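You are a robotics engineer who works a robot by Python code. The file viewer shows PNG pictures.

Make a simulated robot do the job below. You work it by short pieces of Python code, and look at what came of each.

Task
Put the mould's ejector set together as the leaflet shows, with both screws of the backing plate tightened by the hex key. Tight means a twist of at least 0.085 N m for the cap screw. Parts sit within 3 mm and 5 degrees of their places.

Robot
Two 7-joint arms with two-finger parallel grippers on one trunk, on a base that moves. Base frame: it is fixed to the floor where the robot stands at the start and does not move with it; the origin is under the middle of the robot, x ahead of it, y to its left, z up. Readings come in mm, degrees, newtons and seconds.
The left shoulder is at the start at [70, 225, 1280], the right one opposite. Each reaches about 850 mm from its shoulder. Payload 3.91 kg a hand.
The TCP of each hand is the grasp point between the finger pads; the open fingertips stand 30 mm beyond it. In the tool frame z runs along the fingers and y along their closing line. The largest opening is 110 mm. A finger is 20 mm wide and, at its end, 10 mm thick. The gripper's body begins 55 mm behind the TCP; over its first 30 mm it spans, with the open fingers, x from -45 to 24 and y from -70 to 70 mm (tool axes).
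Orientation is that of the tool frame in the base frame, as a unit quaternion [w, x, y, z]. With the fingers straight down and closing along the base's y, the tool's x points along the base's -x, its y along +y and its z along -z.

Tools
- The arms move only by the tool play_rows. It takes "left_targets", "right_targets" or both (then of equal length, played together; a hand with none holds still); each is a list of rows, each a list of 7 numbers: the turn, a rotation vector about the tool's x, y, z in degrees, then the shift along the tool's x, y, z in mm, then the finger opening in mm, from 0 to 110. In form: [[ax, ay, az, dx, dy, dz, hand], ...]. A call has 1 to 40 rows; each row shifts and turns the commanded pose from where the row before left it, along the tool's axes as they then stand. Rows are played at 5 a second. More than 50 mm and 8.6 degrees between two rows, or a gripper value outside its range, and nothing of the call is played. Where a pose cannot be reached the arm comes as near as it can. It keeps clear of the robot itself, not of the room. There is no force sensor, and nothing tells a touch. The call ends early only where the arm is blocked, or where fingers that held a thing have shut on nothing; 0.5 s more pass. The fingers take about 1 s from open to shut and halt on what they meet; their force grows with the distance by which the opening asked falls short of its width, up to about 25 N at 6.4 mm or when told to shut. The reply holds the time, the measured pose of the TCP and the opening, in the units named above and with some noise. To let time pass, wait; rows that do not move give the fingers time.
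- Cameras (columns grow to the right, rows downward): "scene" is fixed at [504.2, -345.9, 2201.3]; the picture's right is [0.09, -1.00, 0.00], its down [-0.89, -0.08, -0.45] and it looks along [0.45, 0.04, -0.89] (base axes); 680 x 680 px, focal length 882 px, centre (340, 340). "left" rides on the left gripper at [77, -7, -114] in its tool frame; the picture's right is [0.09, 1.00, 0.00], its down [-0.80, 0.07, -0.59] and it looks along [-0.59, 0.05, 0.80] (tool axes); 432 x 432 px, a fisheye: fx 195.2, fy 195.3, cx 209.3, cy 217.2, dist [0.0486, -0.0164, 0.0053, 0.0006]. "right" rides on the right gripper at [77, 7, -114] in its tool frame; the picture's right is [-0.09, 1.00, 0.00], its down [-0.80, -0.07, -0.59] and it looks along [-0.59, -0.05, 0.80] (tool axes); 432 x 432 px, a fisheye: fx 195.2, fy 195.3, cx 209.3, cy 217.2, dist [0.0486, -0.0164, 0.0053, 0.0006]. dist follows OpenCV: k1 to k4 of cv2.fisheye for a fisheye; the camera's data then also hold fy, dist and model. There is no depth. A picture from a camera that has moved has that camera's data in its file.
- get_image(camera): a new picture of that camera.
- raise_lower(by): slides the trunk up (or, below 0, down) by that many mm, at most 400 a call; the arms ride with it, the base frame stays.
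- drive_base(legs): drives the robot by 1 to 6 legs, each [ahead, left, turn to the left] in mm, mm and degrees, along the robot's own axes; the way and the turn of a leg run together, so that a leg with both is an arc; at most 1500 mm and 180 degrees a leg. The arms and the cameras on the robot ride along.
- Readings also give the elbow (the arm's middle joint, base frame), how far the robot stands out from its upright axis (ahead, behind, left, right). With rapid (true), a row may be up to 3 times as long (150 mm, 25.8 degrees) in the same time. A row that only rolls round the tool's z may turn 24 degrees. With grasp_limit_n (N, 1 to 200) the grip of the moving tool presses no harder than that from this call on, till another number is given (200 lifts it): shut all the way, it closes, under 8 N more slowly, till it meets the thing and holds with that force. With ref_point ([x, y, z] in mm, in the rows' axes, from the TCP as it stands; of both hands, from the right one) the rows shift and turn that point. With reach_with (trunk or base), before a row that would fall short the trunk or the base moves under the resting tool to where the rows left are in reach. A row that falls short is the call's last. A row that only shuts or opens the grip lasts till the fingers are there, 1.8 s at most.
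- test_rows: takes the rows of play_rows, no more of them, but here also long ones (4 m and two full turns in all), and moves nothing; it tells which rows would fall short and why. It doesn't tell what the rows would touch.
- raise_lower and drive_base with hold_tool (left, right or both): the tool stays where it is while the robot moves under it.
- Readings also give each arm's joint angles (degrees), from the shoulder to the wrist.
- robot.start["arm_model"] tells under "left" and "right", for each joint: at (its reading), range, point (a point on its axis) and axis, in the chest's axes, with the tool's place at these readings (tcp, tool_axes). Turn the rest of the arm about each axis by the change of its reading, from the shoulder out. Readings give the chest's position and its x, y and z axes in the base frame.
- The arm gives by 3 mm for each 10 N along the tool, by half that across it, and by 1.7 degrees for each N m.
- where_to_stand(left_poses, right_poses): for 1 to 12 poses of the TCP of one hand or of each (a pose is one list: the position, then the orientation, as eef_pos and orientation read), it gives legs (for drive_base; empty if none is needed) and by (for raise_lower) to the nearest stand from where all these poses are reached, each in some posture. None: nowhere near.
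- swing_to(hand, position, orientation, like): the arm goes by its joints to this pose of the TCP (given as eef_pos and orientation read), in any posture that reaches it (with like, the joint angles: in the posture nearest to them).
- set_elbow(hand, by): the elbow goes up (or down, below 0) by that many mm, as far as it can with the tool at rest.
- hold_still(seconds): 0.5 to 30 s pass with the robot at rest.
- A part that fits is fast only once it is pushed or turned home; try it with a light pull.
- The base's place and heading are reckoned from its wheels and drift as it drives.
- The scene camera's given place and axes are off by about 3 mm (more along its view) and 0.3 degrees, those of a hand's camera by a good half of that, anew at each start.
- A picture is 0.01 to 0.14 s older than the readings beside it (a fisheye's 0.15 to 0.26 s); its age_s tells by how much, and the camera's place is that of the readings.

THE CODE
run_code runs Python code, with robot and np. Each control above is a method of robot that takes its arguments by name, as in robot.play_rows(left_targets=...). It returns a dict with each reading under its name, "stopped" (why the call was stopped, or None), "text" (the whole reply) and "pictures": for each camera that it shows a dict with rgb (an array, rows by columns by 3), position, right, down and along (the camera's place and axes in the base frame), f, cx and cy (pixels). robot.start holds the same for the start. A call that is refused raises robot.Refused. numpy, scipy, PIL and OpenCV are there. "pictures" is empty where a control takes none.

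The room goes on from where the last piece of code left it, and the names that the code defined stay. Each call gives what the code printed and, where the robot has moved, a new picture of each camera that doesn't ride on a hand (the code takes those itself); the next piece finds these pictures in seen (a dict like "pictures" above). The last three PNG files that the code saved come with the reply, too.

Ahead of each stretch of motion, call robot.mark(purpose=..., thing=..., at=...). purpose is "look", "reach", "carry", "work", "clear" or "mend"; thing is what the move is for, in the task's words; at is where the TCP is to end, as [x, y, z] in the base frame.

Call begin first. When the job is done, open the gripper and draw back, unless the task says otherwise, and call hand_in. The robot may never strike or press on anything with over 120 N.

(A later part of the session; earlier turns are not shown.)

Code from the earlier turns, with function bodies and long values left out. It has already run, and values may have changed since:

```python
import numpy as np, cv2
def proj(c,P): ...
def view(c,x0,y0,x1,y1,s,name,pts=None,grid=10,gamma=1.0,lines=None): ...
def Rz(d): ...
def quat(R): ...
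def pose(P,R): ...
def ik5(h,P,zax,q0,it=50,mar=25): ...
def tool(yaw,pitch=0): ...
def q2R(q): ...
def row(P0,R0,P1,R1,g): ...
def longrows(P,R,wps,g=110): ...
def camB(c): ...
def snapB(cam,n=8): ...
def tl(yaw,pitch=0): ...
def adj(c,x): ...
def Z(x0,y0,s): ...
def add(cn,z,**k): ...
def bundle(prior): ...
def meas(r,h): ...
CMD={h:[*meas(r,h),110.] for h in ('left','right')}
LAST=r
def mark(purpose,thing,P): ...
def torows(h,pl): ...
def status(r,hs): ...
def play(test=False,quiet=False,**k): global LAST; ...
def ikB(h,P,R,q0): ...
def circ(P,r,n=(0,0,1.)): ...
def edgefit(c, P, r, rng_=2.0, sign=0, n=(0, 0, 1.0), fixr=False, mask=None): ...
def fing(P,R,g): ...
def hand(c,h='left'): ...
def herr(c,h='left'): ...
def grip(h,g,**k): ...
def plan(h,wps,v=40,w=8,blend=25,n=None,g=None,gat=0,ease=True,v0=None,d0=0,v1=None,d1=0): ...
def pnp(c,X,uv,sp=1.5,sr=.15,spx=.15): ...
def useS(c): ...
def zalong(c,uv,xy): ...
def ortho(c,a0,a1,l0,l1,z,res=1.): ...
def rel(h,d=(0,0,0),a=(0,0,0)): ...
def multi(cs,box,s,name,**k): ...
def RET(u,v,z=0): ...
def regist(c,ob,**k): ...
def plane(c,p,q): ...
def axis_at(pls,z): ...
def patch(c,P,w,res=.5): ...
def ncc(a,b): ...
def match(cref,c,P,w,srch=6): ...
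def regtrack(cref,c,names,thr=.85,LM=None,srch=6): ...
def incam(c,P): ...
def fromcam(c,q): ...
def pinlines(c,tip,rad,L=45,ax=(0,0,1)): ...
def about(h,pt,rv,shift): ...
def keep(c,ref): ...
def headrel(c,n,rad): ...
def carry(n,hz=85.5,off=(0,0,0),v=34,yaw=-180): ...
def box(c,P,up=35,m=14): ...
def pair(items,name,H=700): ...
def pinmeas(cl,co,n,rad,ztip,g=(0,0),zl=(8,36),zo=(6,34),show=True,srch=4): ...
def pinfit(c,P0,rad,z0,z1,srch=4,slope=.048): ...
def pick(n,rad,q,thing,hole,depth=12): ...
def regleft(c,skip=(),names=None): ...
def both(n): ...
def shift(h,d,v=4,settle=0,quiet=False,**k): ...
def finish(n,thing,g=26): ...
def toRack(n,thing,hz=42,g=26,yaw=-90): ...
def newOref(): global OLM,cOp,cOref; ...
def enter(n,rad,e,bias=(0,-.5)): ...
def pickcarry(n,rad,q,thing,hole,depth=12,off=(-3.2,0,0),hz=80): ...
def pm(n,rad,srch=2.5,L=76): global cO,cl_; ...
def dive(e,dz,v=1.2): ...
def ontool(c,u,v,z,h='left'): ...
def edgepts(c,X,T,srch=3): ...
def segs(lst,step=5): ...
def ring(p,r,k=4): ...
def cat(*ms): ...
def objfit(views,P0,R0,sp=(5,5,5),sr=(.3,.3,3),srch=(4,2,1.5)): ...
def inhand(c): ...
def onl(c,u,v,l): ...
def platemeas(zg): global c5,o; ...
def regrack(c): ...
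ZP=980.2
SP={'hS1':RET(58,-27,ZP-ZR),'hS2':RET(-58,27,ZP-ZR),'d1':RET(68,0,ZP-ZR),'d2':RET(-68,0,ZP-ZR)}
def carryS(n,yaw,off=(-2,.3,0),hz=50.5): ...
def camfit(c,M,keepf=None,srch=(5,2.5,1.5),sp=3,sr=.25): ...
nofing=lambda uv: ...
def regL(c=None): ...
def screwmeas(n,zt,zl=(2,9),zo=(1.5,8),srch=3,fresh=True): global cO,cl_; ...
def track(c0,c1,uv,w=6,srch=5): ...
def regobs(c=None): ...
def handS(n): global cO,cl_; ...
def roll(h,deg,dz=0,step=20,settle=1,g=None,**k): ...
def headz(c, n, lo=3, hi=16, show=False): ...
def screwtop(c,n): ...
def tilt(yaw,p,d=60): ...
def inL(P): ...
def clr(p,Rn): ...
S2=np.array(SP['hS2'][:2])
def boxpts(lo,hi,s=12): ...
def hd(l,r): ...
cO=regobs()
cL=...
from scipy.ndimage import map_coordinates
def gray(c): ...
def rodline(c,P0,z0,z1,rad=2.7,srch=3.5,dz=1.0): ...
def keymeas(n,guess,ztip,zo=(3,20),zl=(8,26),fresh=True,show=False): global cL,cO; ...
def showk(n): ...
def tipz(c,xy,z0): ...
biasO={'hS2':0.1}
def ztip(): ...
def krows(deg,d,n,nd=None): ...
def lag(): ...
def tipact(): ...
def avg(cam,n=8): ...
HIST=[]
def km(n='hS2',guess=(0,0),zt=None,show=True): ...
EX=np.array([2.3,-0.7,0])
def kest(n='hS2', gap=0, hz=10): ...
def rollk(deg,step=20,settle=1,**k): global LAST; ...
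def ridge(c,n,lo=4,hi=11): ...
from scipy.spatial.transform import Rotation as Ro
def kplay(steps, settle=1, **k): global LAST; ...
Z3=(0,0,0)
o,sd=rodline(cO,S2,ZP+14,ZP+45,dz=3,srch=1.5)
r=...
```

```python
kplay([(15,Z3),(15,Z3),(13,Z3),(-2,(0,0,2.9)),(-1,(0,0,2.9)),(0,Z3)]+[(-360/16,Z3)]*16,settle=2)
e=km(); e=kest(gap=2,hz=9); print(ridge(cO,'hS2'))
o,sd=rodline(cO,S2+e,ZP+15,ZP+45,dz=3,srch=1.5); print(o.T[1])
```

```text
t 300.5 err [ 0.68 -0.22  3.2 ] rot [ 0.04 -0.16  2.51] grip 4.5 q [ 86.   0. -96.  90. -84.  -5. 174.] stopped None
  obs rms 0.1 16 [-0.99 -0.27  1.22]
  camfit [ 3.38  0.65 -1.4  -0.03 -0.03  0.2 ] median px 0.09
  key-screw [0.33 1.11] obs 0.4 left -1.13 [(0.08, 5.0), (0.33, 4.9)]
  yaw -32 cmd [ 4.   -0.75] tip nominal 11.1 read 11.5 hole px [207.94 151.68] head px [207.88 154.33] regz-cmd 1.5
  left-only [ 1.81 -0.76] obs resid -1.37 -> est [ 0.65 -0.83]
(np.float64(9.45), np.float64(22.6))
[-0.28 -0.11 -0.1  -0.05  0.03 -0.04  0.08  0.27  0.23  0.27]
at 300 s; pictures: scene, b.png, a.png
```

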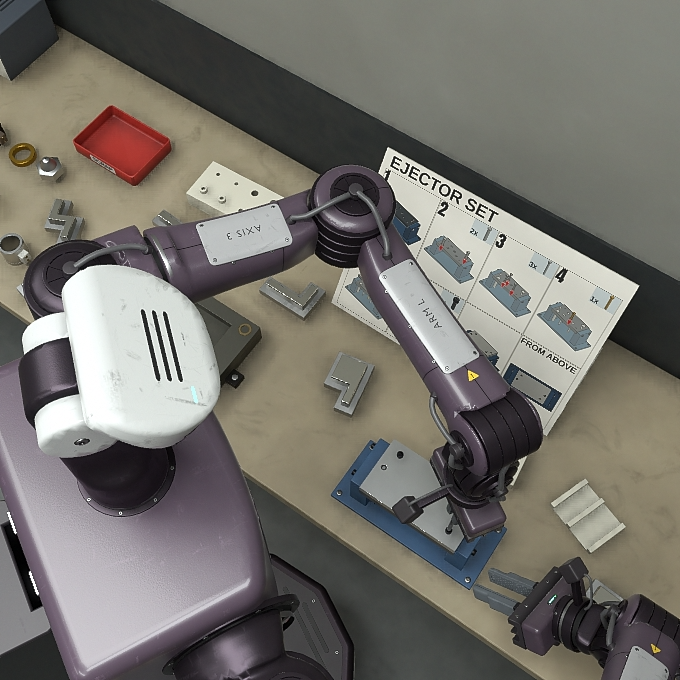

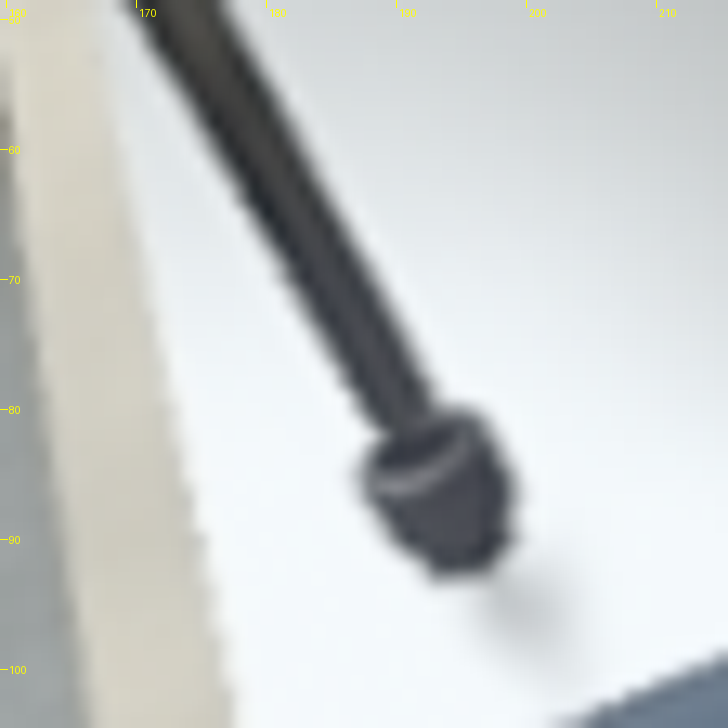

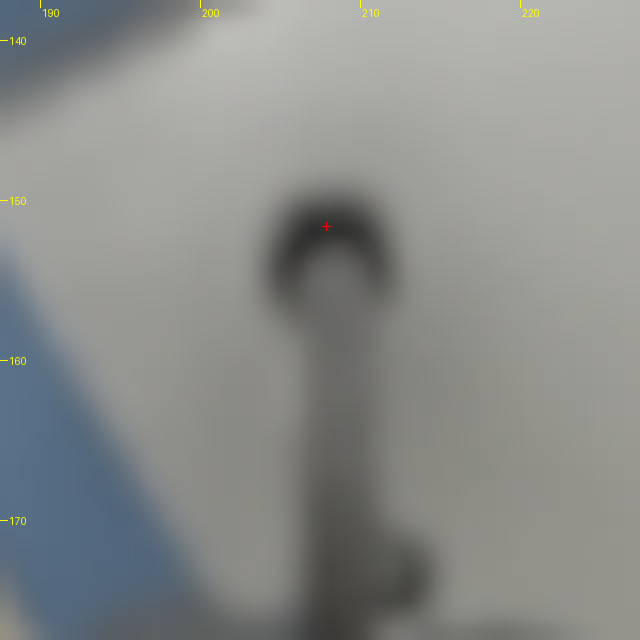

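```python
COLC=208.35
def kest2(n,zt):
    S=np.array(SP[n][:2]); Ph,R=hand(cL,'left')
    u,v=proj(cL,[*S,ZP+zt]); y=-(u-COLC)*1.18
    g0=np.zeros(2)
    for it in range(2):
        o,sd=rodline(cO,S+g0,ZP+zt+3,ZP+zt+(24 if n=='hS2' else 24),srch=2.5 if it==0 else 1.0); w=o[:,3]>0.5*np.median(o[:,3])
        pf=np.polyfit(o[w,0]-ZP-zt,o[w,1],1); m=pf[1]+g0@sd
        g0=g0+np.median(o[w,1])*sd
    e=np.linalg.solve(np.array([sd,R[:2,1]]),[m-biasO[n],y])
    print('  obs %.2f tilt %.1f left %.2f -> est'%(m-biasO[n],np.degrees(pf[0]),y),e); return e
e=kest2('hS2',11)
kplay([(1.0,(-e[0]/2,-e[1]/2,-0.6))]*2)
km(); e=kest2('hS2',10)
```

```text
obs 0.20 tilt 0.9 left 0.57 -> est [0.16 0.57]
t 301.4 err [ 1.02 -1.67  1.6 ] rot [0.06 0.1  2.67] grip 4.5 q [ 89.  -0. -99.  90. -80.  -2. 172.] stopped None
  obs rms 0.12 15 [-1.22 -0.99  1.84]
  camfit [ 1.79 -0.64 -0.42 -0.02 -0.1   0.18] median px 0.11
  key-screw [ 0.2  -0.14] obs 0.19 left 0.01 [(0.1, 5.0), (0.16, 4.9)]
  yaw -34 cmd [ 3.81 -1.41] tip nominal 9.9 read 8.7 hole px [208.99 151.4 ] head px [208.95 154.02] regz-cmd 2.2
  obs -0.04 tilt 1.1 left -0.70 -> est [ 0.02 -0.89]
at 301 s; pictures: scene, b.png, a.png
```

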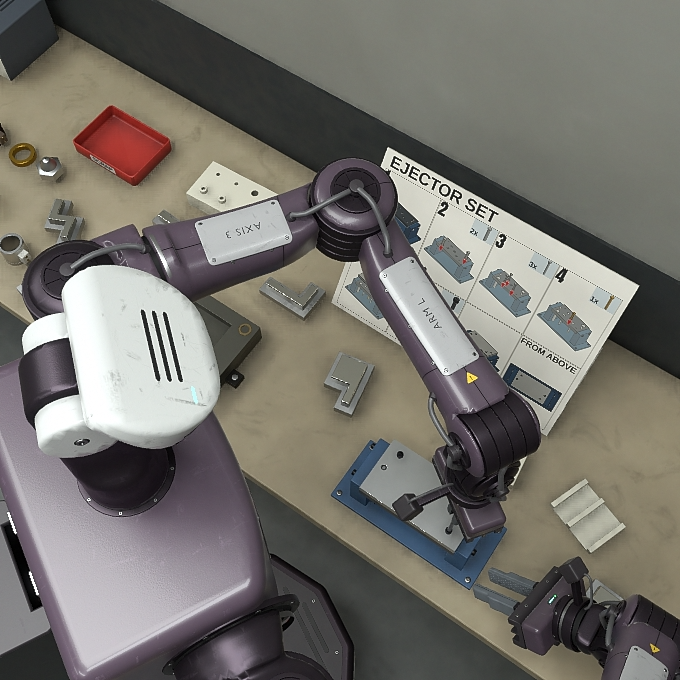

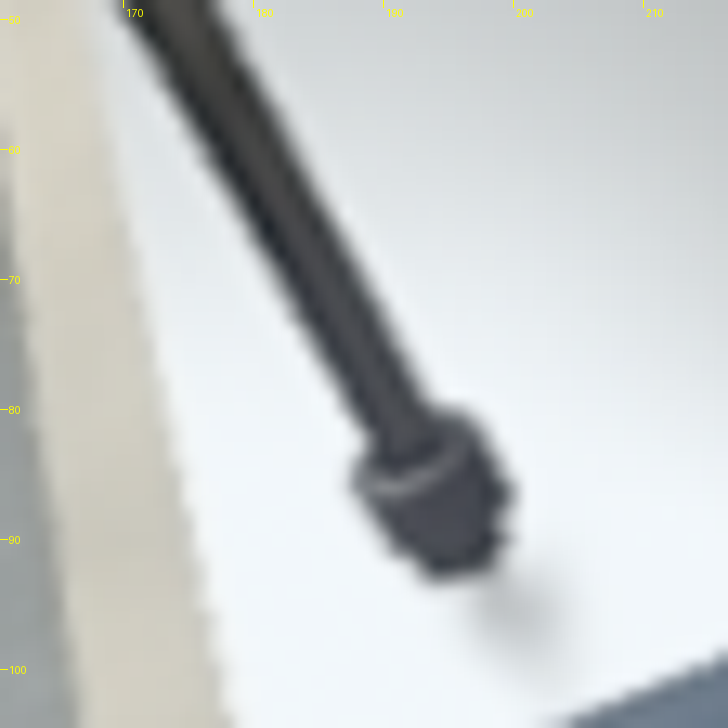

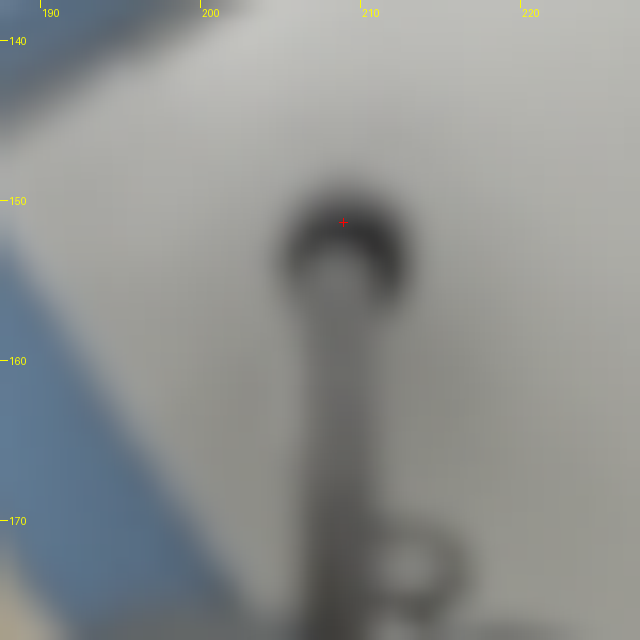

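```python
P,R,g=CMD['left']; K=P+R@EX; R=R@Rz(2.6); CMD['left']=[K-R@EX,R,g]
EX=np.array([3.3,-0.5,0])
kplay([(-0.7,(0,0.55,-0.5)),(-0.5,(0,0,-0.9)),(0,(0,0,-1.0)),(0,(0,0,-1.0))])
km(); e=kest2('hS2',9)
```

```text
t 302.5 err [ 1.66 -1.47  4.  ] rot [0.12 0.19 0.19] grip 4.5 q [ 88.  -0. -99.  90. -80.  -2. 173.] stopped None
  obs rms 0.12 16 [-1.39 -0.21  0.91]
  camfit [ 2.47 -0.73 -1.6   0.05 -0.11  0.02] median px 0.1
  key-screw [-0.02  0.63] obs 0.02 left -0.53 [(0.1, 5.0), (0.14, 4.8)]
  yaw -35 cmd [ 3.81 -0.9 ] tip nominal 6.5 read 7.7 hole px [208.47 152.84] head px [208.43 155.54] regz-cmd 2.4
  obs -0.28 tilt 1.0 left -0.10 -> est [-0.29  0.09]
at 303 s; pictures: scene, b.png, a.png
```

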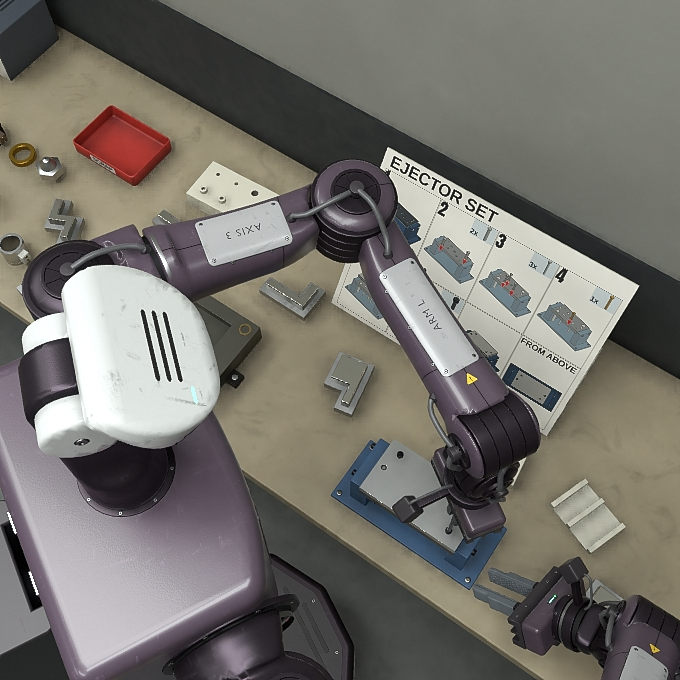

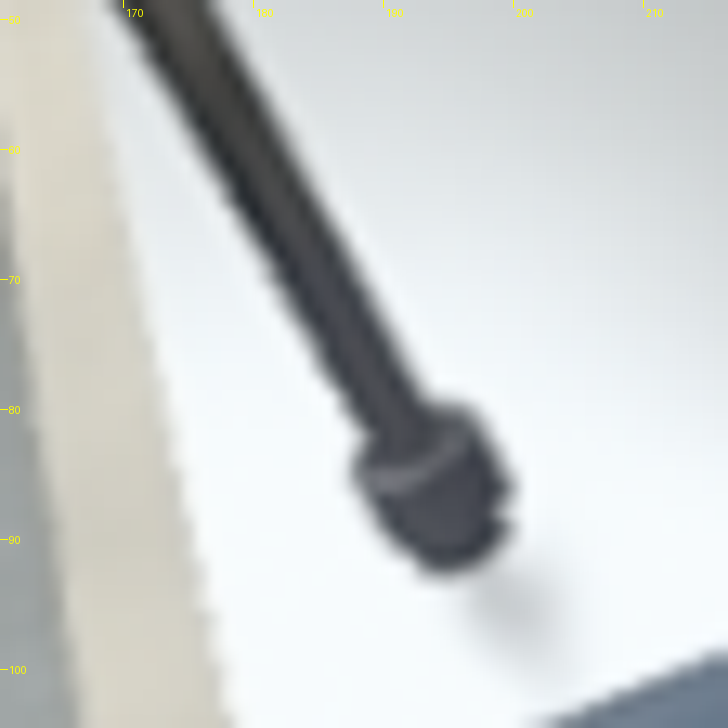

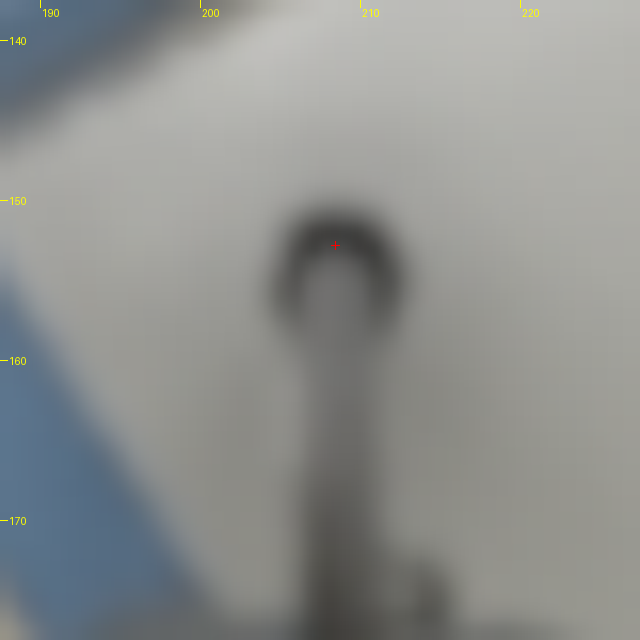

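```python
EX=np.array([2.5,-0.5,0])
def yawL():
    R=CMD['left'][1]; return -np.degrees(np.arctan2(R[1,0],-R[0,0]))
y0=yawL(); tot=y0+399; print(y0,tot)
a=(tot-24)/15
kplay([(8,(0,0,-0.7))]*2+[(a,Z3)]*7+[(8,(0,0,-0.7))]+[(a,Z3)]*8)
km(); e=kest2('hS2',8); print(ridge(cO,'hS2'))
```

```text
-35.400000000000034 363.59999999999997
t 306.8 err [ 0.79 -1.28  4.7 ] rot [0.13 0.19 0.31] grip 4.5 q [ 120.  -14. -132.   98.  -38.   23. -169.] stopped None
  obs rms 0.15 18 [-1.93 -0.47  0.86]
  camfit [ 0.54 -0.4  -1.69 -0.05 -0.16  0.21] median px 0.11
  key-screw [0.1  0.97] obs 0.16 left -0.86 [(0.08, 5.2), (0.62, 4.4)]
  yaw -39 cmd [ 3.74 -1.04] tip nominal 4.4 read 6.3 hole px [208.56 152.9 ] head px [208.51 155.62] regz-cmd 3.2
  obs -0.12 tilt 1.0 left -0.20 -> est [-0.11 -0.17]
(np.float64(8.45), np.float64(18.2))
at 307 s; pictures: scene, b.png, a.png
```

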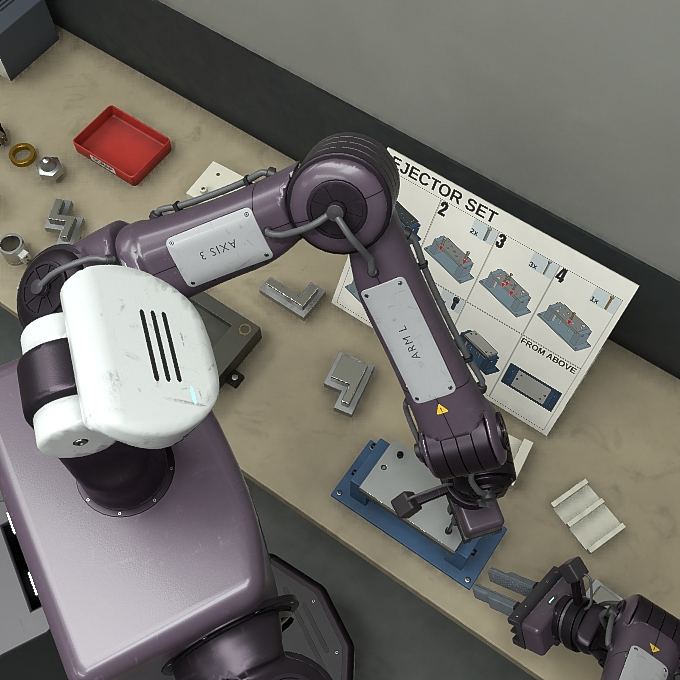

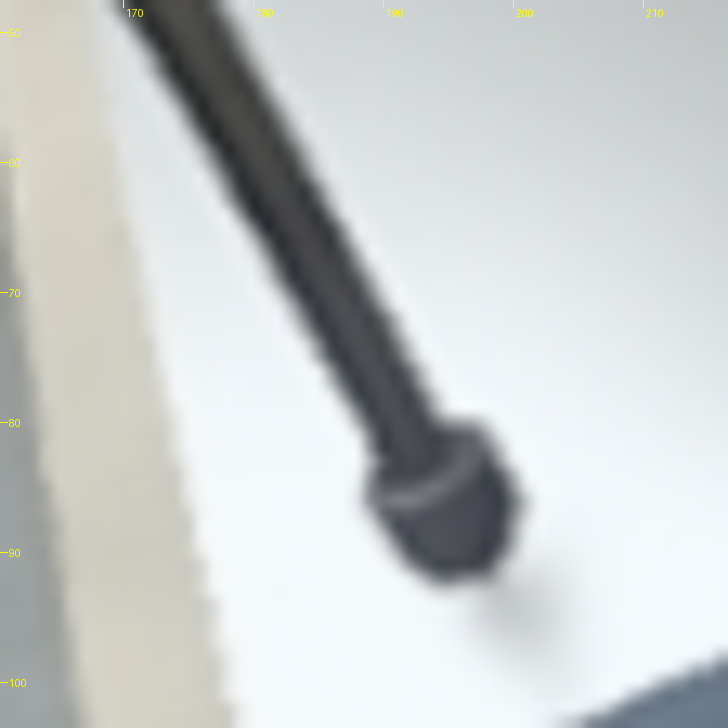

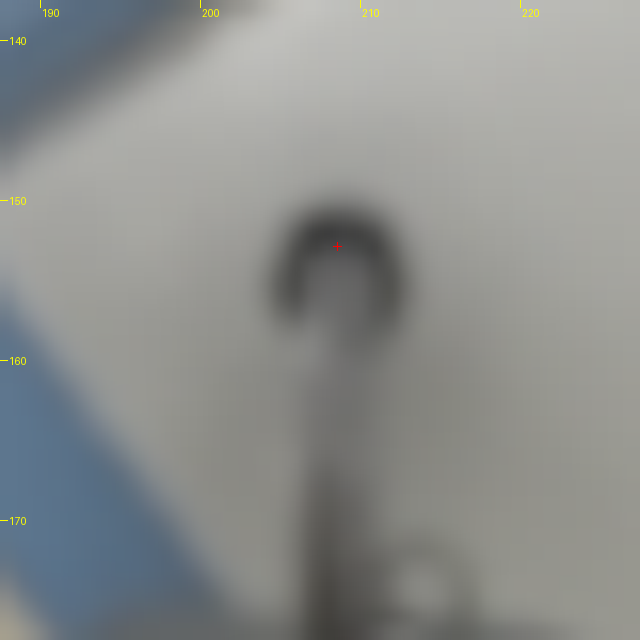

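```python
def unwind(n,lift,back=362.,d=(0,0)):
    kplay([(-1,(0,0,lift/2)),(-1,(0,0,lift/2)),(0,(d[0],d[1],0))]+[(-(back-2)/16,Z3)]*16,settle=2)
unwind('hS2',5.0)
km(); e=kest2('hS2',9.5)
```

```text
t 311.2 err [ 0.57 -3.07  3.  ] rot [ 0.    0.   -0.01] grip 4.5 q [  91.   -1. -103.   91.  -77.    1.  173.] stopped None
  obs rms 0.13 16 [-1.02  0.18  0.53]
  camfit [ 3.52 -0.55 -1.99 -0.05 -0.03  0.4 ] median px 0.1
  key-screw [0.67 0.64] obs 0.71 left -0.89 [(0.11, 5.0), (0.09, 4.9)]
  yaw -37 cmd [ 3.78 -0.96] tip nominal 9.4 read 9.6 hole px [208.08 151.47] head px [208.05 154.11] regz-cmd 1.6
  obs 0.41 tilt 1.1 left 0.36 -> est [0.41 0.14]
at 311 s; pictures: scene, b.png, a.png
```

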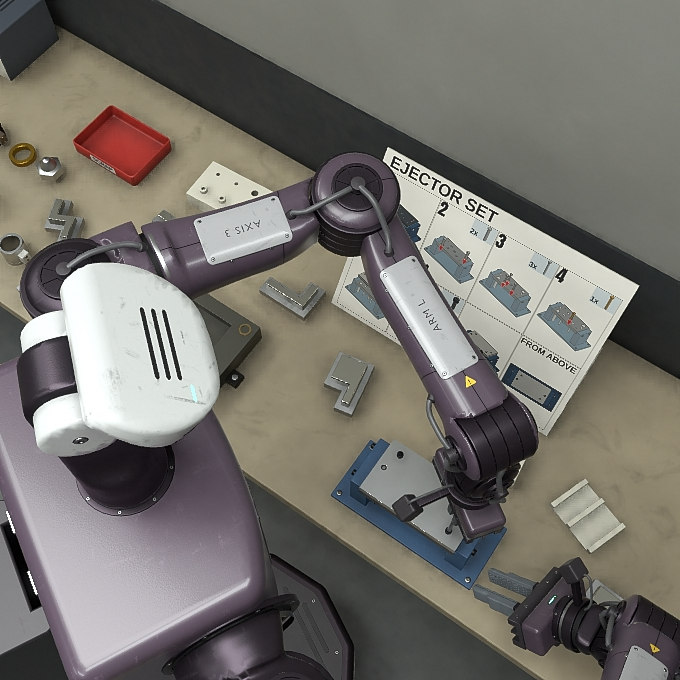

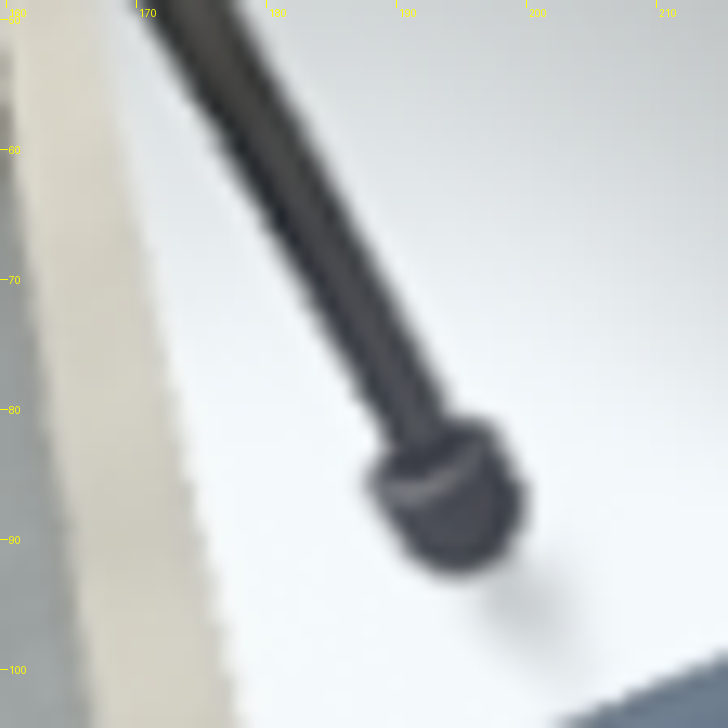

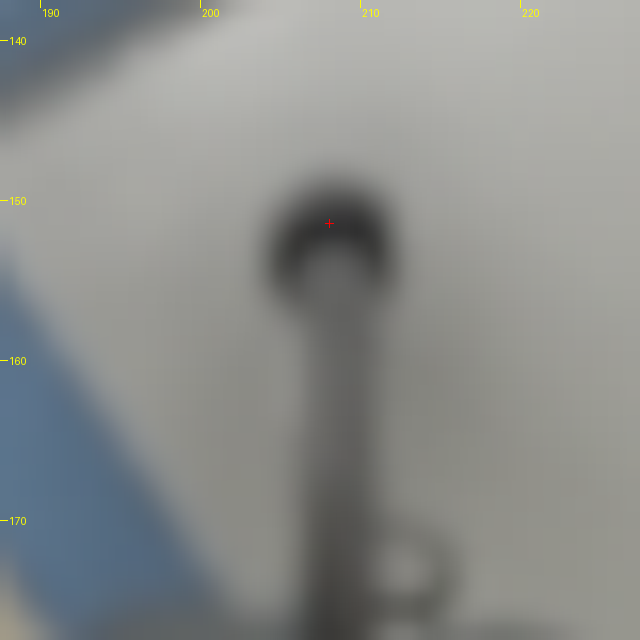

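```python
kplay([(0,(-0.2,0.1,-1.0))]+[(0,(0,0,-1.1))]*3)
km(show=False); e=kest2('hS2',8)
```

```text
t 312.3 err [ 0.35 -2.03  2.8 ] rot [ 0.1  -0.06  0.09] grip 4.5 q [  91.   -1. -103.   91.  -77.    0.  173.] stopped None
  obs rms 0.11 16 [-1.41 -0.22  0.94]
  camfit [ 2.81 -0.5  -0.44 -0.04 -0.11  0.22] median px 0.12
  key-screw [0.17 0.83] obs 0.23 left -0.79 [(0.1, 5.1), (0.09, 4.6)]
  yaw -37 cmd [ 3.58 -0.86] tip nominal 5.1 read 5.1 hole px [208.2  152.75] head px [208.16 155.48] regz-cmd 2.6
  obs -0.08 tilt 1.1 left 0.22 -> est [-0.11  0.35]
at 312 s; pictures: scene
```

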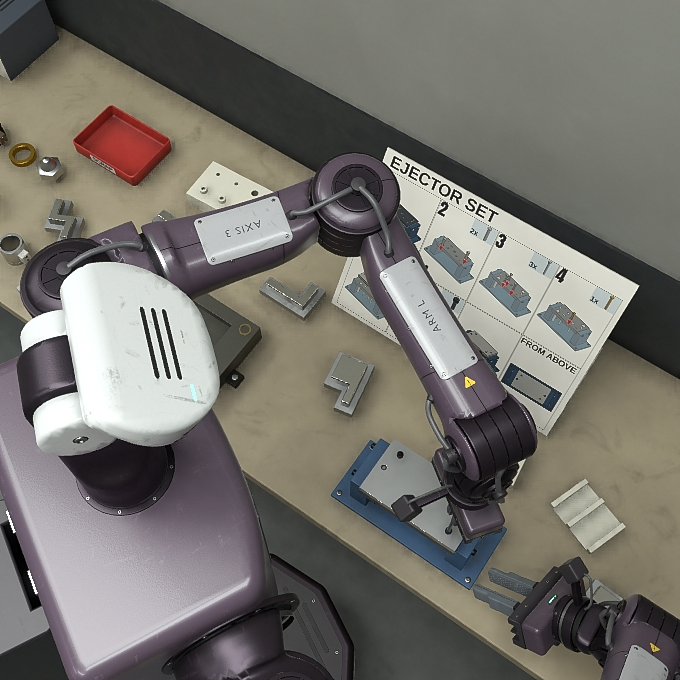

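```python
def stroke(end=399,dz0=-1.2,dz1=-0.7):
    tot=yawL()+end; a=(tot-24)/15
    kplay([(8,(0,0,dz0/2))]*2+[(a,Z3)]*7+[(8,(0,0,dz1))]+[(a,Z3)]*8)
stroke()
km(show=False); e=kest2('hS2',7); rz=ridge(cO,'hS2'); print(rz)
if 7.2<rz[0]<7.7 and LAST['left_grip_width']<4.9:
    unwind('hS2',5.2)
    km(); e=kest2('hS2',8.5)
```

```text
t 316.6 err [ 1.54 -0.73  3.9 ] rot [ 0.25 -0.03  0.22] grip 4.5 q [ 118.  -13. -130.   98.  -41.   22. -170.] stopped None
  obs rms 0.15 17 [-1.88 -0.44  1.15]
  camfit [ 2.05 -1.45 -1.68  0.05 -0.22  0.13] median px 0.13
  key-screw [0.15 0.93] obs 0.2 left -0.85 [(0.11, 5.1), (0.12, 4.8)]
  yaw -39 cmd [ 3.54 -0.94] tip nominal 3.2 read 4.3 hole px [208.34 152.88] head px [208.27 155.62] regz-cmd 3.4
  obs -0.16 tilt 1.2 left 0.07 -> est [-0.17  0.23]
(np.float64(7.5), np.float64(18.6))
t 321.0 err [1.18 0.16 0.8 ] rot [-0.13  0.22 -0.17] grip 4.5 q [  91.   -1. -103.   91.  -77.    1.  173.] stopped None
  obs rms 0.12 15 [-1.09 -0.14  0.93]
  camfit [ 2.74  0.64 -0.56 -0.02 -0.02  0.25] median px 0.09
  key-screw [0.42 2.24] obs 0.57 left -2.13 [(0.13, 5.1), (0.57, 4.8)]
  yaw -37 cmd [ 3.58 -0.86] tip nominal 8.4 read 6.4 hole px [206.99 152.76] head px [206.91 155.44] regz-cmd 0.7
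  obs 0.18 tilt 1.3 left 1.68 -> est [0.04 2.06]
at 321 s; pictures: scene, b.png, a.png
```

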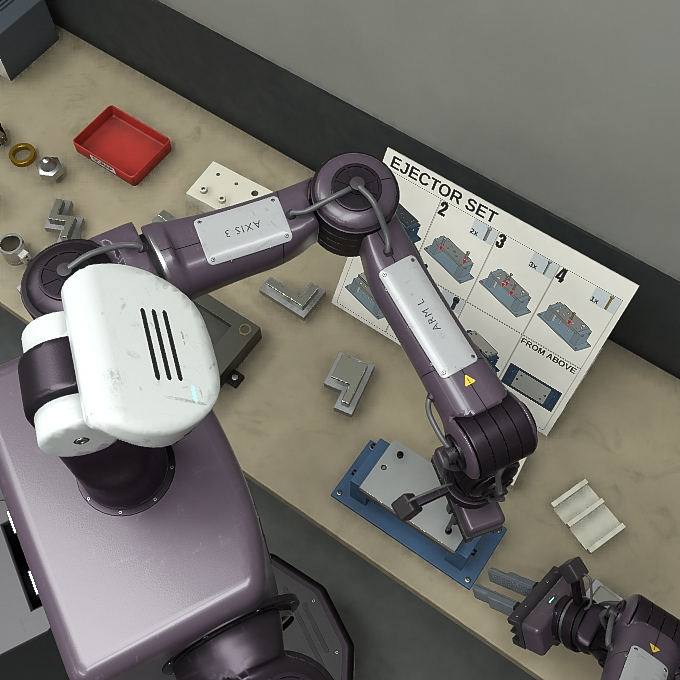

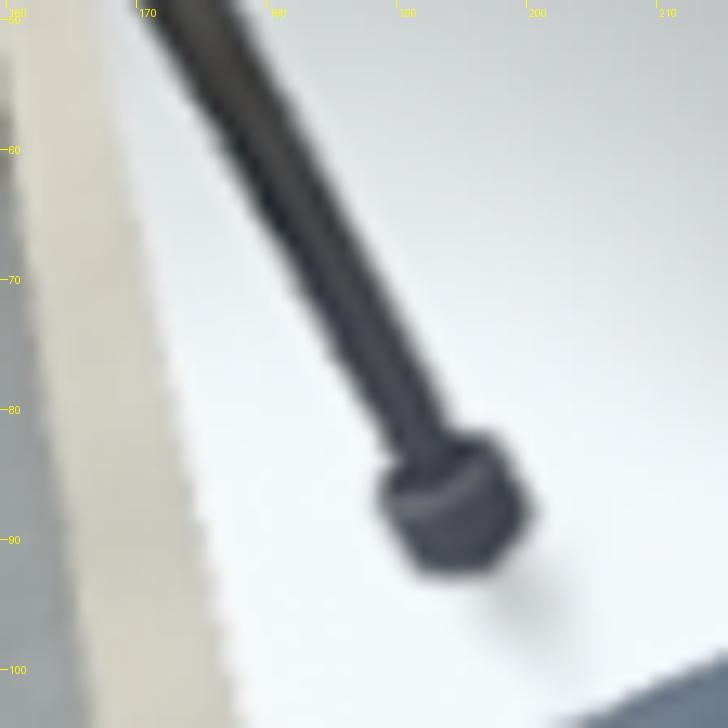

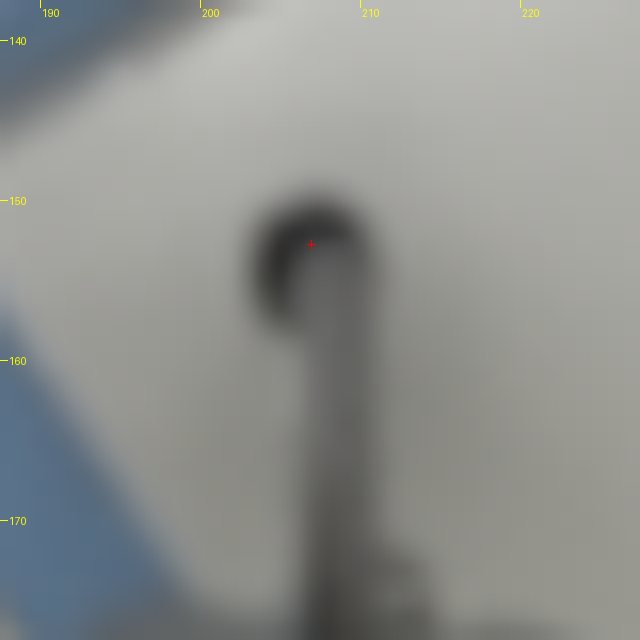

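```python
print(ridge(cO,'hS2'), LAST['chest position'],LAST['chest axes'][2])
kplay([(0,(0,-0.6,0))]*2)
km(show=False); e=kest2('hS2',8); print(ridge(cO,'hS2'), LAST['chest position'],LAST['chest axes'][2])
```

```text
(np.float64(7.55), np.float64(13.4)) [689.6, -116.2, 1416.0] [0.0009, -0.0046, 1.0]
t 321.8 err [ 1.43 -0.91  2.9 ] rot [-0.13  0.22 -0.01] grip 4.5 q [  91.   -1. -102.   91.  -78.    1.  173.] stopped None
  obs rms 0.12 17 [-1.44 -0.28  0.84]
  camfit [ 3.62 -0.78 -1.16 -0.08 -0.09  0.2 ] median px 0.1
  key-screw [0.18 0.85] obs 0.24 left -0.82 [(0.13, 5.1), (0.21, 4.8)]
  yaw -37 cmd [ 3.58 -2.06] tip nominal 8.4 read 8.5 hole px [208.1 152. ] head px [208.07 154.65] regz-cmd 1.5
  obs -0.13 tilt 1.4 left 0.32 -> est [-0.16  0.53]
(np.float64(7.45), np.float64(16.2)) [689.7, -116.3, 1416.0] [0.0009, -0.0046, 1.0]
at 322 s; pictures: scene
```

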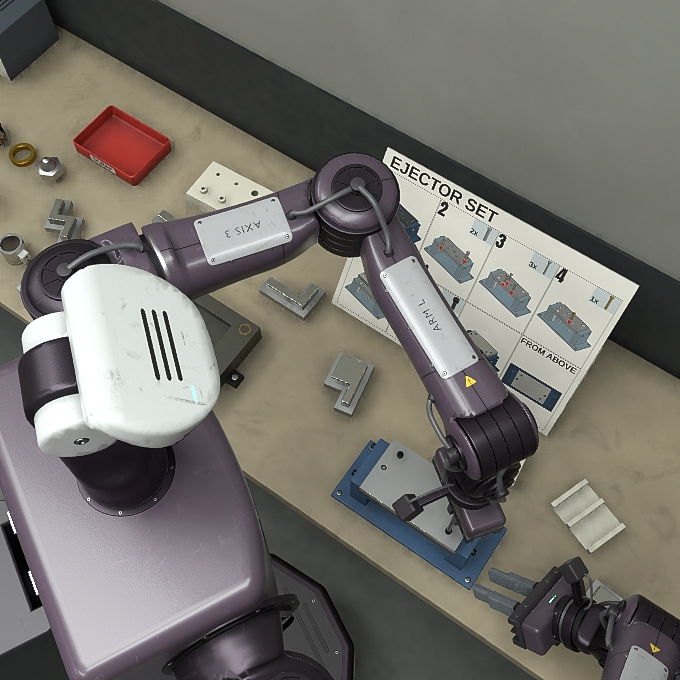

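```python
kplay([(0,(0.1,-0.15,-1.0))]+[(0,(0,0,-1.1))]*3)
km(show=True); e=kest2('hS2',7)
```

```text
t 322.9 err [ 1.5  -0.66  3.6 ] rot [-0.19  0.13 -0.01] grip 4.5 q [  91.   -1. -103.   90.  -77.    1.  173.] stopped None
  obs rms 0.09 16 [-1.29 -0.02  0.81]
  camfit [ 2.97 -1.37 -1.16 -0.01 -0.02  0.  ] median px 0.12
  key-screw [ 0.03 -0.  ] obs 0.03 left -0.01 [(0.11, 5.0), (0.06, 5.0)]
  yaw -37 cmd [ 3.68 -2.21] tip nominal 4.1 read 4.9 hole px [208.85 152.78] head px [208.86 155.48] regz-cmd 2.5
  obs -0.37 tilt 1.3 left -0.60 -> est [-0.33 -0.5 ]
at 323 s; pictures: scene, b.png, a.png
```

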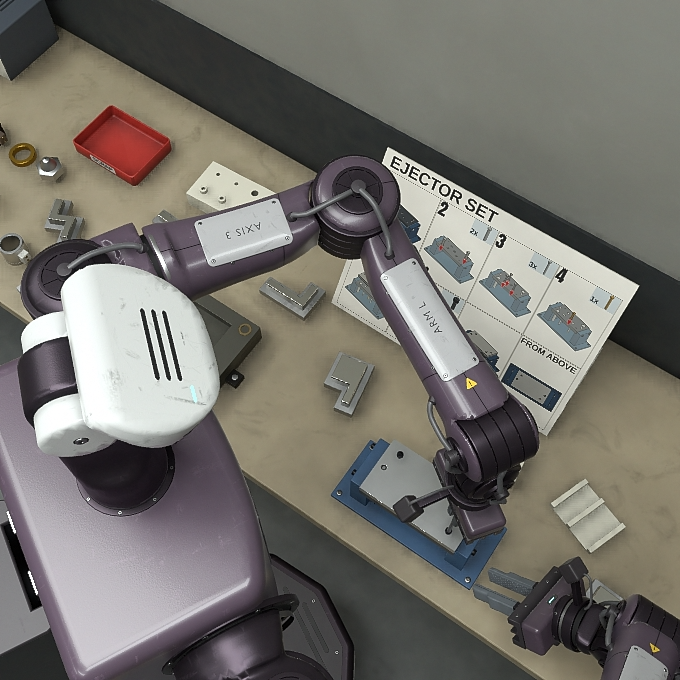

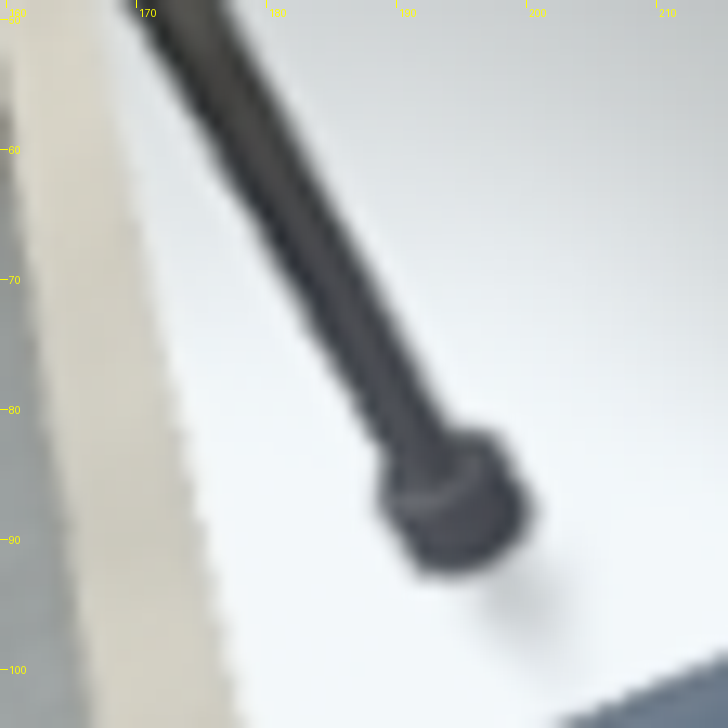

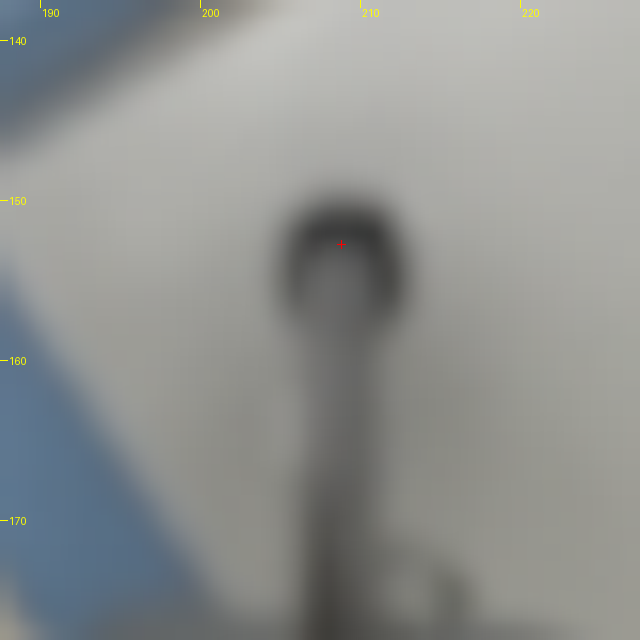

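```python
def gapprof(c):
    G=gray(c); return np.round(G[227:232,203:216].mean(0)).astype(int)
kplay([(8,(0,0.4,-0.65))]*2+[(22,Z3)]*5+[(8,(0,0,-0.7))]+[(22,Z3)]*5)
cO=regobs(); print(ridge(cO,'hS2'), yawL(), gapprof(snapB('left')))
```

```text
t 326.0 err [2.06 0.21 3.4 ] rot [0.01 0.26 0.32] grip 4.5 q [ 113.   -9. -125.   97.  -49.   18.  -57.] stopped None
  obs rms 0.12 17 [-1.32 -0.32  1.26]
(np.float64(6.85), np.float64(13.0)) 78.99999999999999 [ 25  19  22  28  43  97 162 189 160  97  40  20  23]
at 326 s; pictures: scene
```

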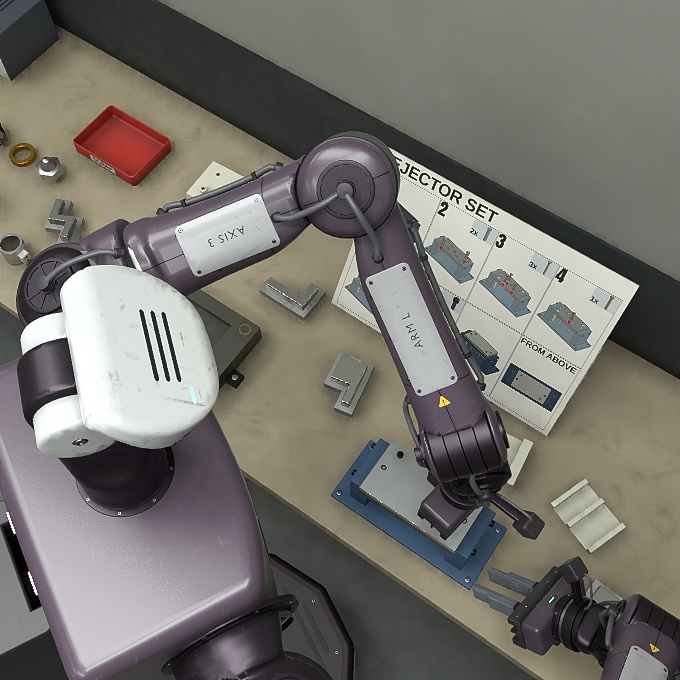

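```python
left_deg=118.
def feel(left_deg,step=17):
    while left_deg>1:
        a=min(step,left_deg); left_deg-=a
        kplay([(a/2,Z3)]*2,settle=0)
        w=LAST['left_grip_width']; gp=gapprof(snapB('left')); print('   left',left_deg,gp)
        if w>4.75 or gp[7]<0.6*gp.max() or gp.max()<60: break
    return left_deg
left_deg=feel(left_deg)
cO=regobs(); print(ridge(cO,'hS2'))
view(snapB('left'),180,140,240,245,8,'a.png',gamma=0.6)
```

```text
t 326.8 err [ 0.73 -1.28  4.  ] rot [-0.32  0.27  0.2 ] grip 4.5 q [ 113.   -9. -125.   97.  -49.   18.  -74.] stopped None
   left 101.0 [ 25  20  24  32  40  72 115 130 107  63  25  18  23]
t 327.6 err [ 1.67 -1.19  2.5 ] rot [-0.34 -0.05  0.1 ] grip 4.5 q [ 113.  -10. -125.   97.  -48.   19.  -90.] stopped None
   left 84.0 [ 23  18  24  33  41  65 100 112  92  54  22  14  19]
t 328.5 err [ 0.8  -2.58  3.7 ] rot [-0.11  0.12  0.22] grip 4.5 q [ 113.  -10. -125.   97.  -49.   18. -108.] stopped None
   left 67.0 [ 25  25  26  28  33  60  97 111  93  56  25  18  24]
t 329.3 err [ 1.71 -0.97  3.2 ] rot [-0.3   0.28  0.26] grip 4.5 q [ 113.  -10. -126.   96.  -48.   19. -125.] stopped None
   left 50.0 [ 25  22  21  22  28  53  87 101  85  51  20  11  17]
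t 330.4 err [ 1.57 -1.94  2.4 ] rot [0.03 0.11 0.03] grip 4.5 q [ 114.  -10. -126.   96.  -48.   19. -141.] stopped None
   left 33.0 [ 25  17  16  20  34  83 142 165 140  85  34  17  22]
t 331.2 err [ 1.62 -2.21  2.8 ] rot [-0.21  0.36  0.22] grip 4.5 q [ 116.  -12. -128.   96.  -44.   21. -156.] stopped None
   left 16.0 [ 28  20  17  19  25  50  87 103  90  56  24  17  22]
t 332.4 err [ 1.91 -1.63  2.8 ] rot [ 0.09 -0.06 -0.1 ] grip 4.5 q [ 118.  -14. -131.   97.  -40.   22. -170.] stopped None
   left 0.0 [45 46 37 26 23 38 64 76 66 41 17  8 14]
  obs rms 0.09 16 [-1.09 -0.07  0.83]
(np.float64(6.7), np.float64(12.0))
at 332 s; pictures: scene, a.png
```

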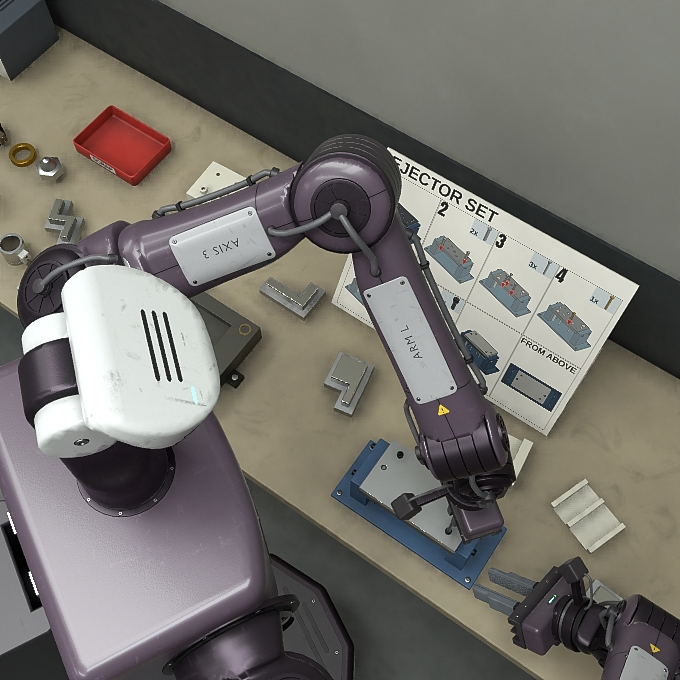

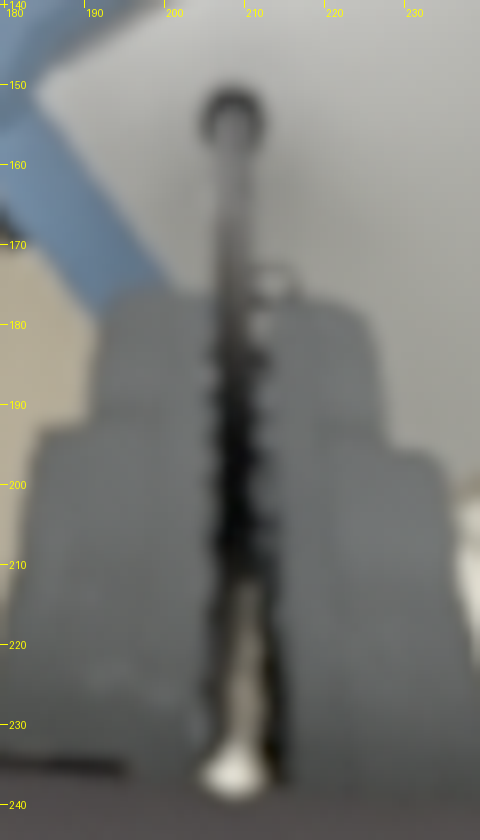

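```python
for i in range(3):
    cO=regobs(); print(ridge(cO,'hS2'))
km(); kest2('hS2',6.2)
def lowedge(c,n):
    S=np.array(SP[n][:2]); G=gray(c); d=c['position'][:2]-S; th=np.arctan2(d[1],d[0])
    zs=np.arange(-3,5,0.05); pr=np.zeros(len(zs))
    for dth in np.radians([-50,-42,-34,34,42,50]):
        q=S+4.7*np.array([np.cos(th+dth),np.sin(th+dth)])
        uv=np.array([proj(c,[*q,ZP+z]) for z in zs]); pr+=map_coordinates(G,[uv[:,1],uv[:,0]],order=3)
    pr/=6; mid=(pr[:10].mean()+pr[-10:].mean())/2
    return round(zs[np.argmax(pr<mid)],2)
for h in HIST: print(round(h[1]),ridge(h[4],'hS2',4,12)[0],lowedge(h[4],'hS2'))
```

```text
obs rms 0.09 16 [-1.09 -0.07  0.82]
(np.float64(6.7), np.float64(11.9))
  obs rms 0.09 16 [-1.1  -0.07  0.83]
(np.float64(6.7), np.float64(12.0))
  obs rms 0.09 16 [-1.09 -0.07  0.83]
(np.float64(6.7), np.float64(11.9))
  obs rms 0.09 16 [-1.09 -0.07  0.83]
  camfit [ 1.61  0.3  -2.01  0.04 -0.14  0.15] median px 0.11
  key-screw [0.39 0.38] obs 0.41 left -0.53 [(0.11, 5.2), (0.06, 4.9)]
  yaw -39 cmd [ 3.64 -1.49] tip nominal 2.1 read 2.1 hole px [208.52 153.23] head px [208.49 156.04] regz-cmd 1.9
  obs 0.02 tilt 1.3 left -0.18 -> est [ 0.03 -0.25]
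-111 10.3 1.5
-48 10.4 1.45
-48 10.4 1.5
-58 10.4 1.45
-84 10.3 1.45
-114 10.25 1.45
180 10.0 2.15
8 9.5 2.0
-32 9.45 2.2
-34 9.45 2.25
-35 9.5 1.95
-39 8.45 1.9
-37 8.5 1.8
-37 8.55 1.8
-39 7.5 1.35
-37 7.55 1.4
-37 7.45 1.3
-37 7.5 1.3
-39 6.7 0.5
at 332 s; pictures: b.png, a.png
```

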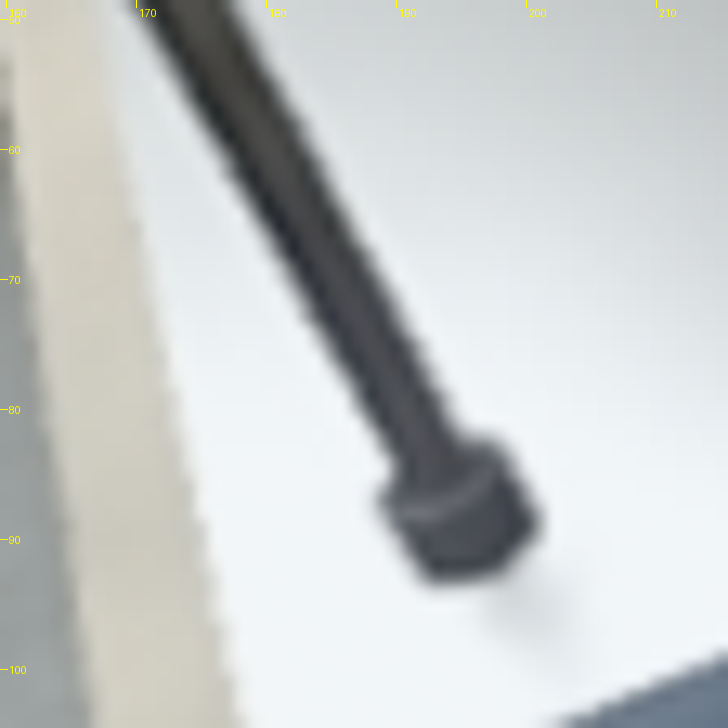

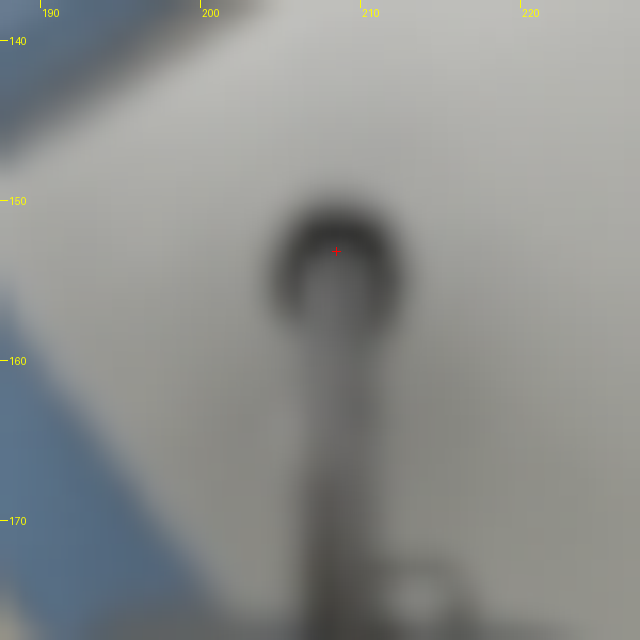

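```python
def unwind(n,lift,back=362.,d=(0,0)):
    m=int(np.ceil((back-2)/23))
    kplay([(-1,(0,0,lift/2)),(-1,(0,0,lift/2)),(0,(d[0],d[1],0))]+[(-(back-2)/m,Z3)]*m,settle=2)
unwind('hS2',6.0,242)
km(); e=kest2('hS2',8.5)
```

```text
t 335.7 err [ 1.87 -1.11  0.8 ] rot [-0.01 -0.23  0.04] grip 4.5 q [  96.   -2. -108.   92.  -71.    6.   56.] stopped None
  obs rms 0.11 16 [-1.29 -0.12  0.72]
  camfit [-3.84 -3.67 -0.16 -0.1  -0.34 -1.15] median px 0.1
  key-screw [ 1.16 -1.1 ] obs 1.09 left -1.5 [(0.11, 5.1), (0.03, 4.6)]
  yaw -157 cmd [-0.72 -1.74] tip nominal 8.1 read 6.1 hole px [207.46 152.88] head px [207.39 155.59] regz-cmd 1.4
  obs 1.40 tilt -1.2 left 1.12 -> est [ 1.44 -0.63]
at 336 s; pictures: scene, b.png, a.png
```

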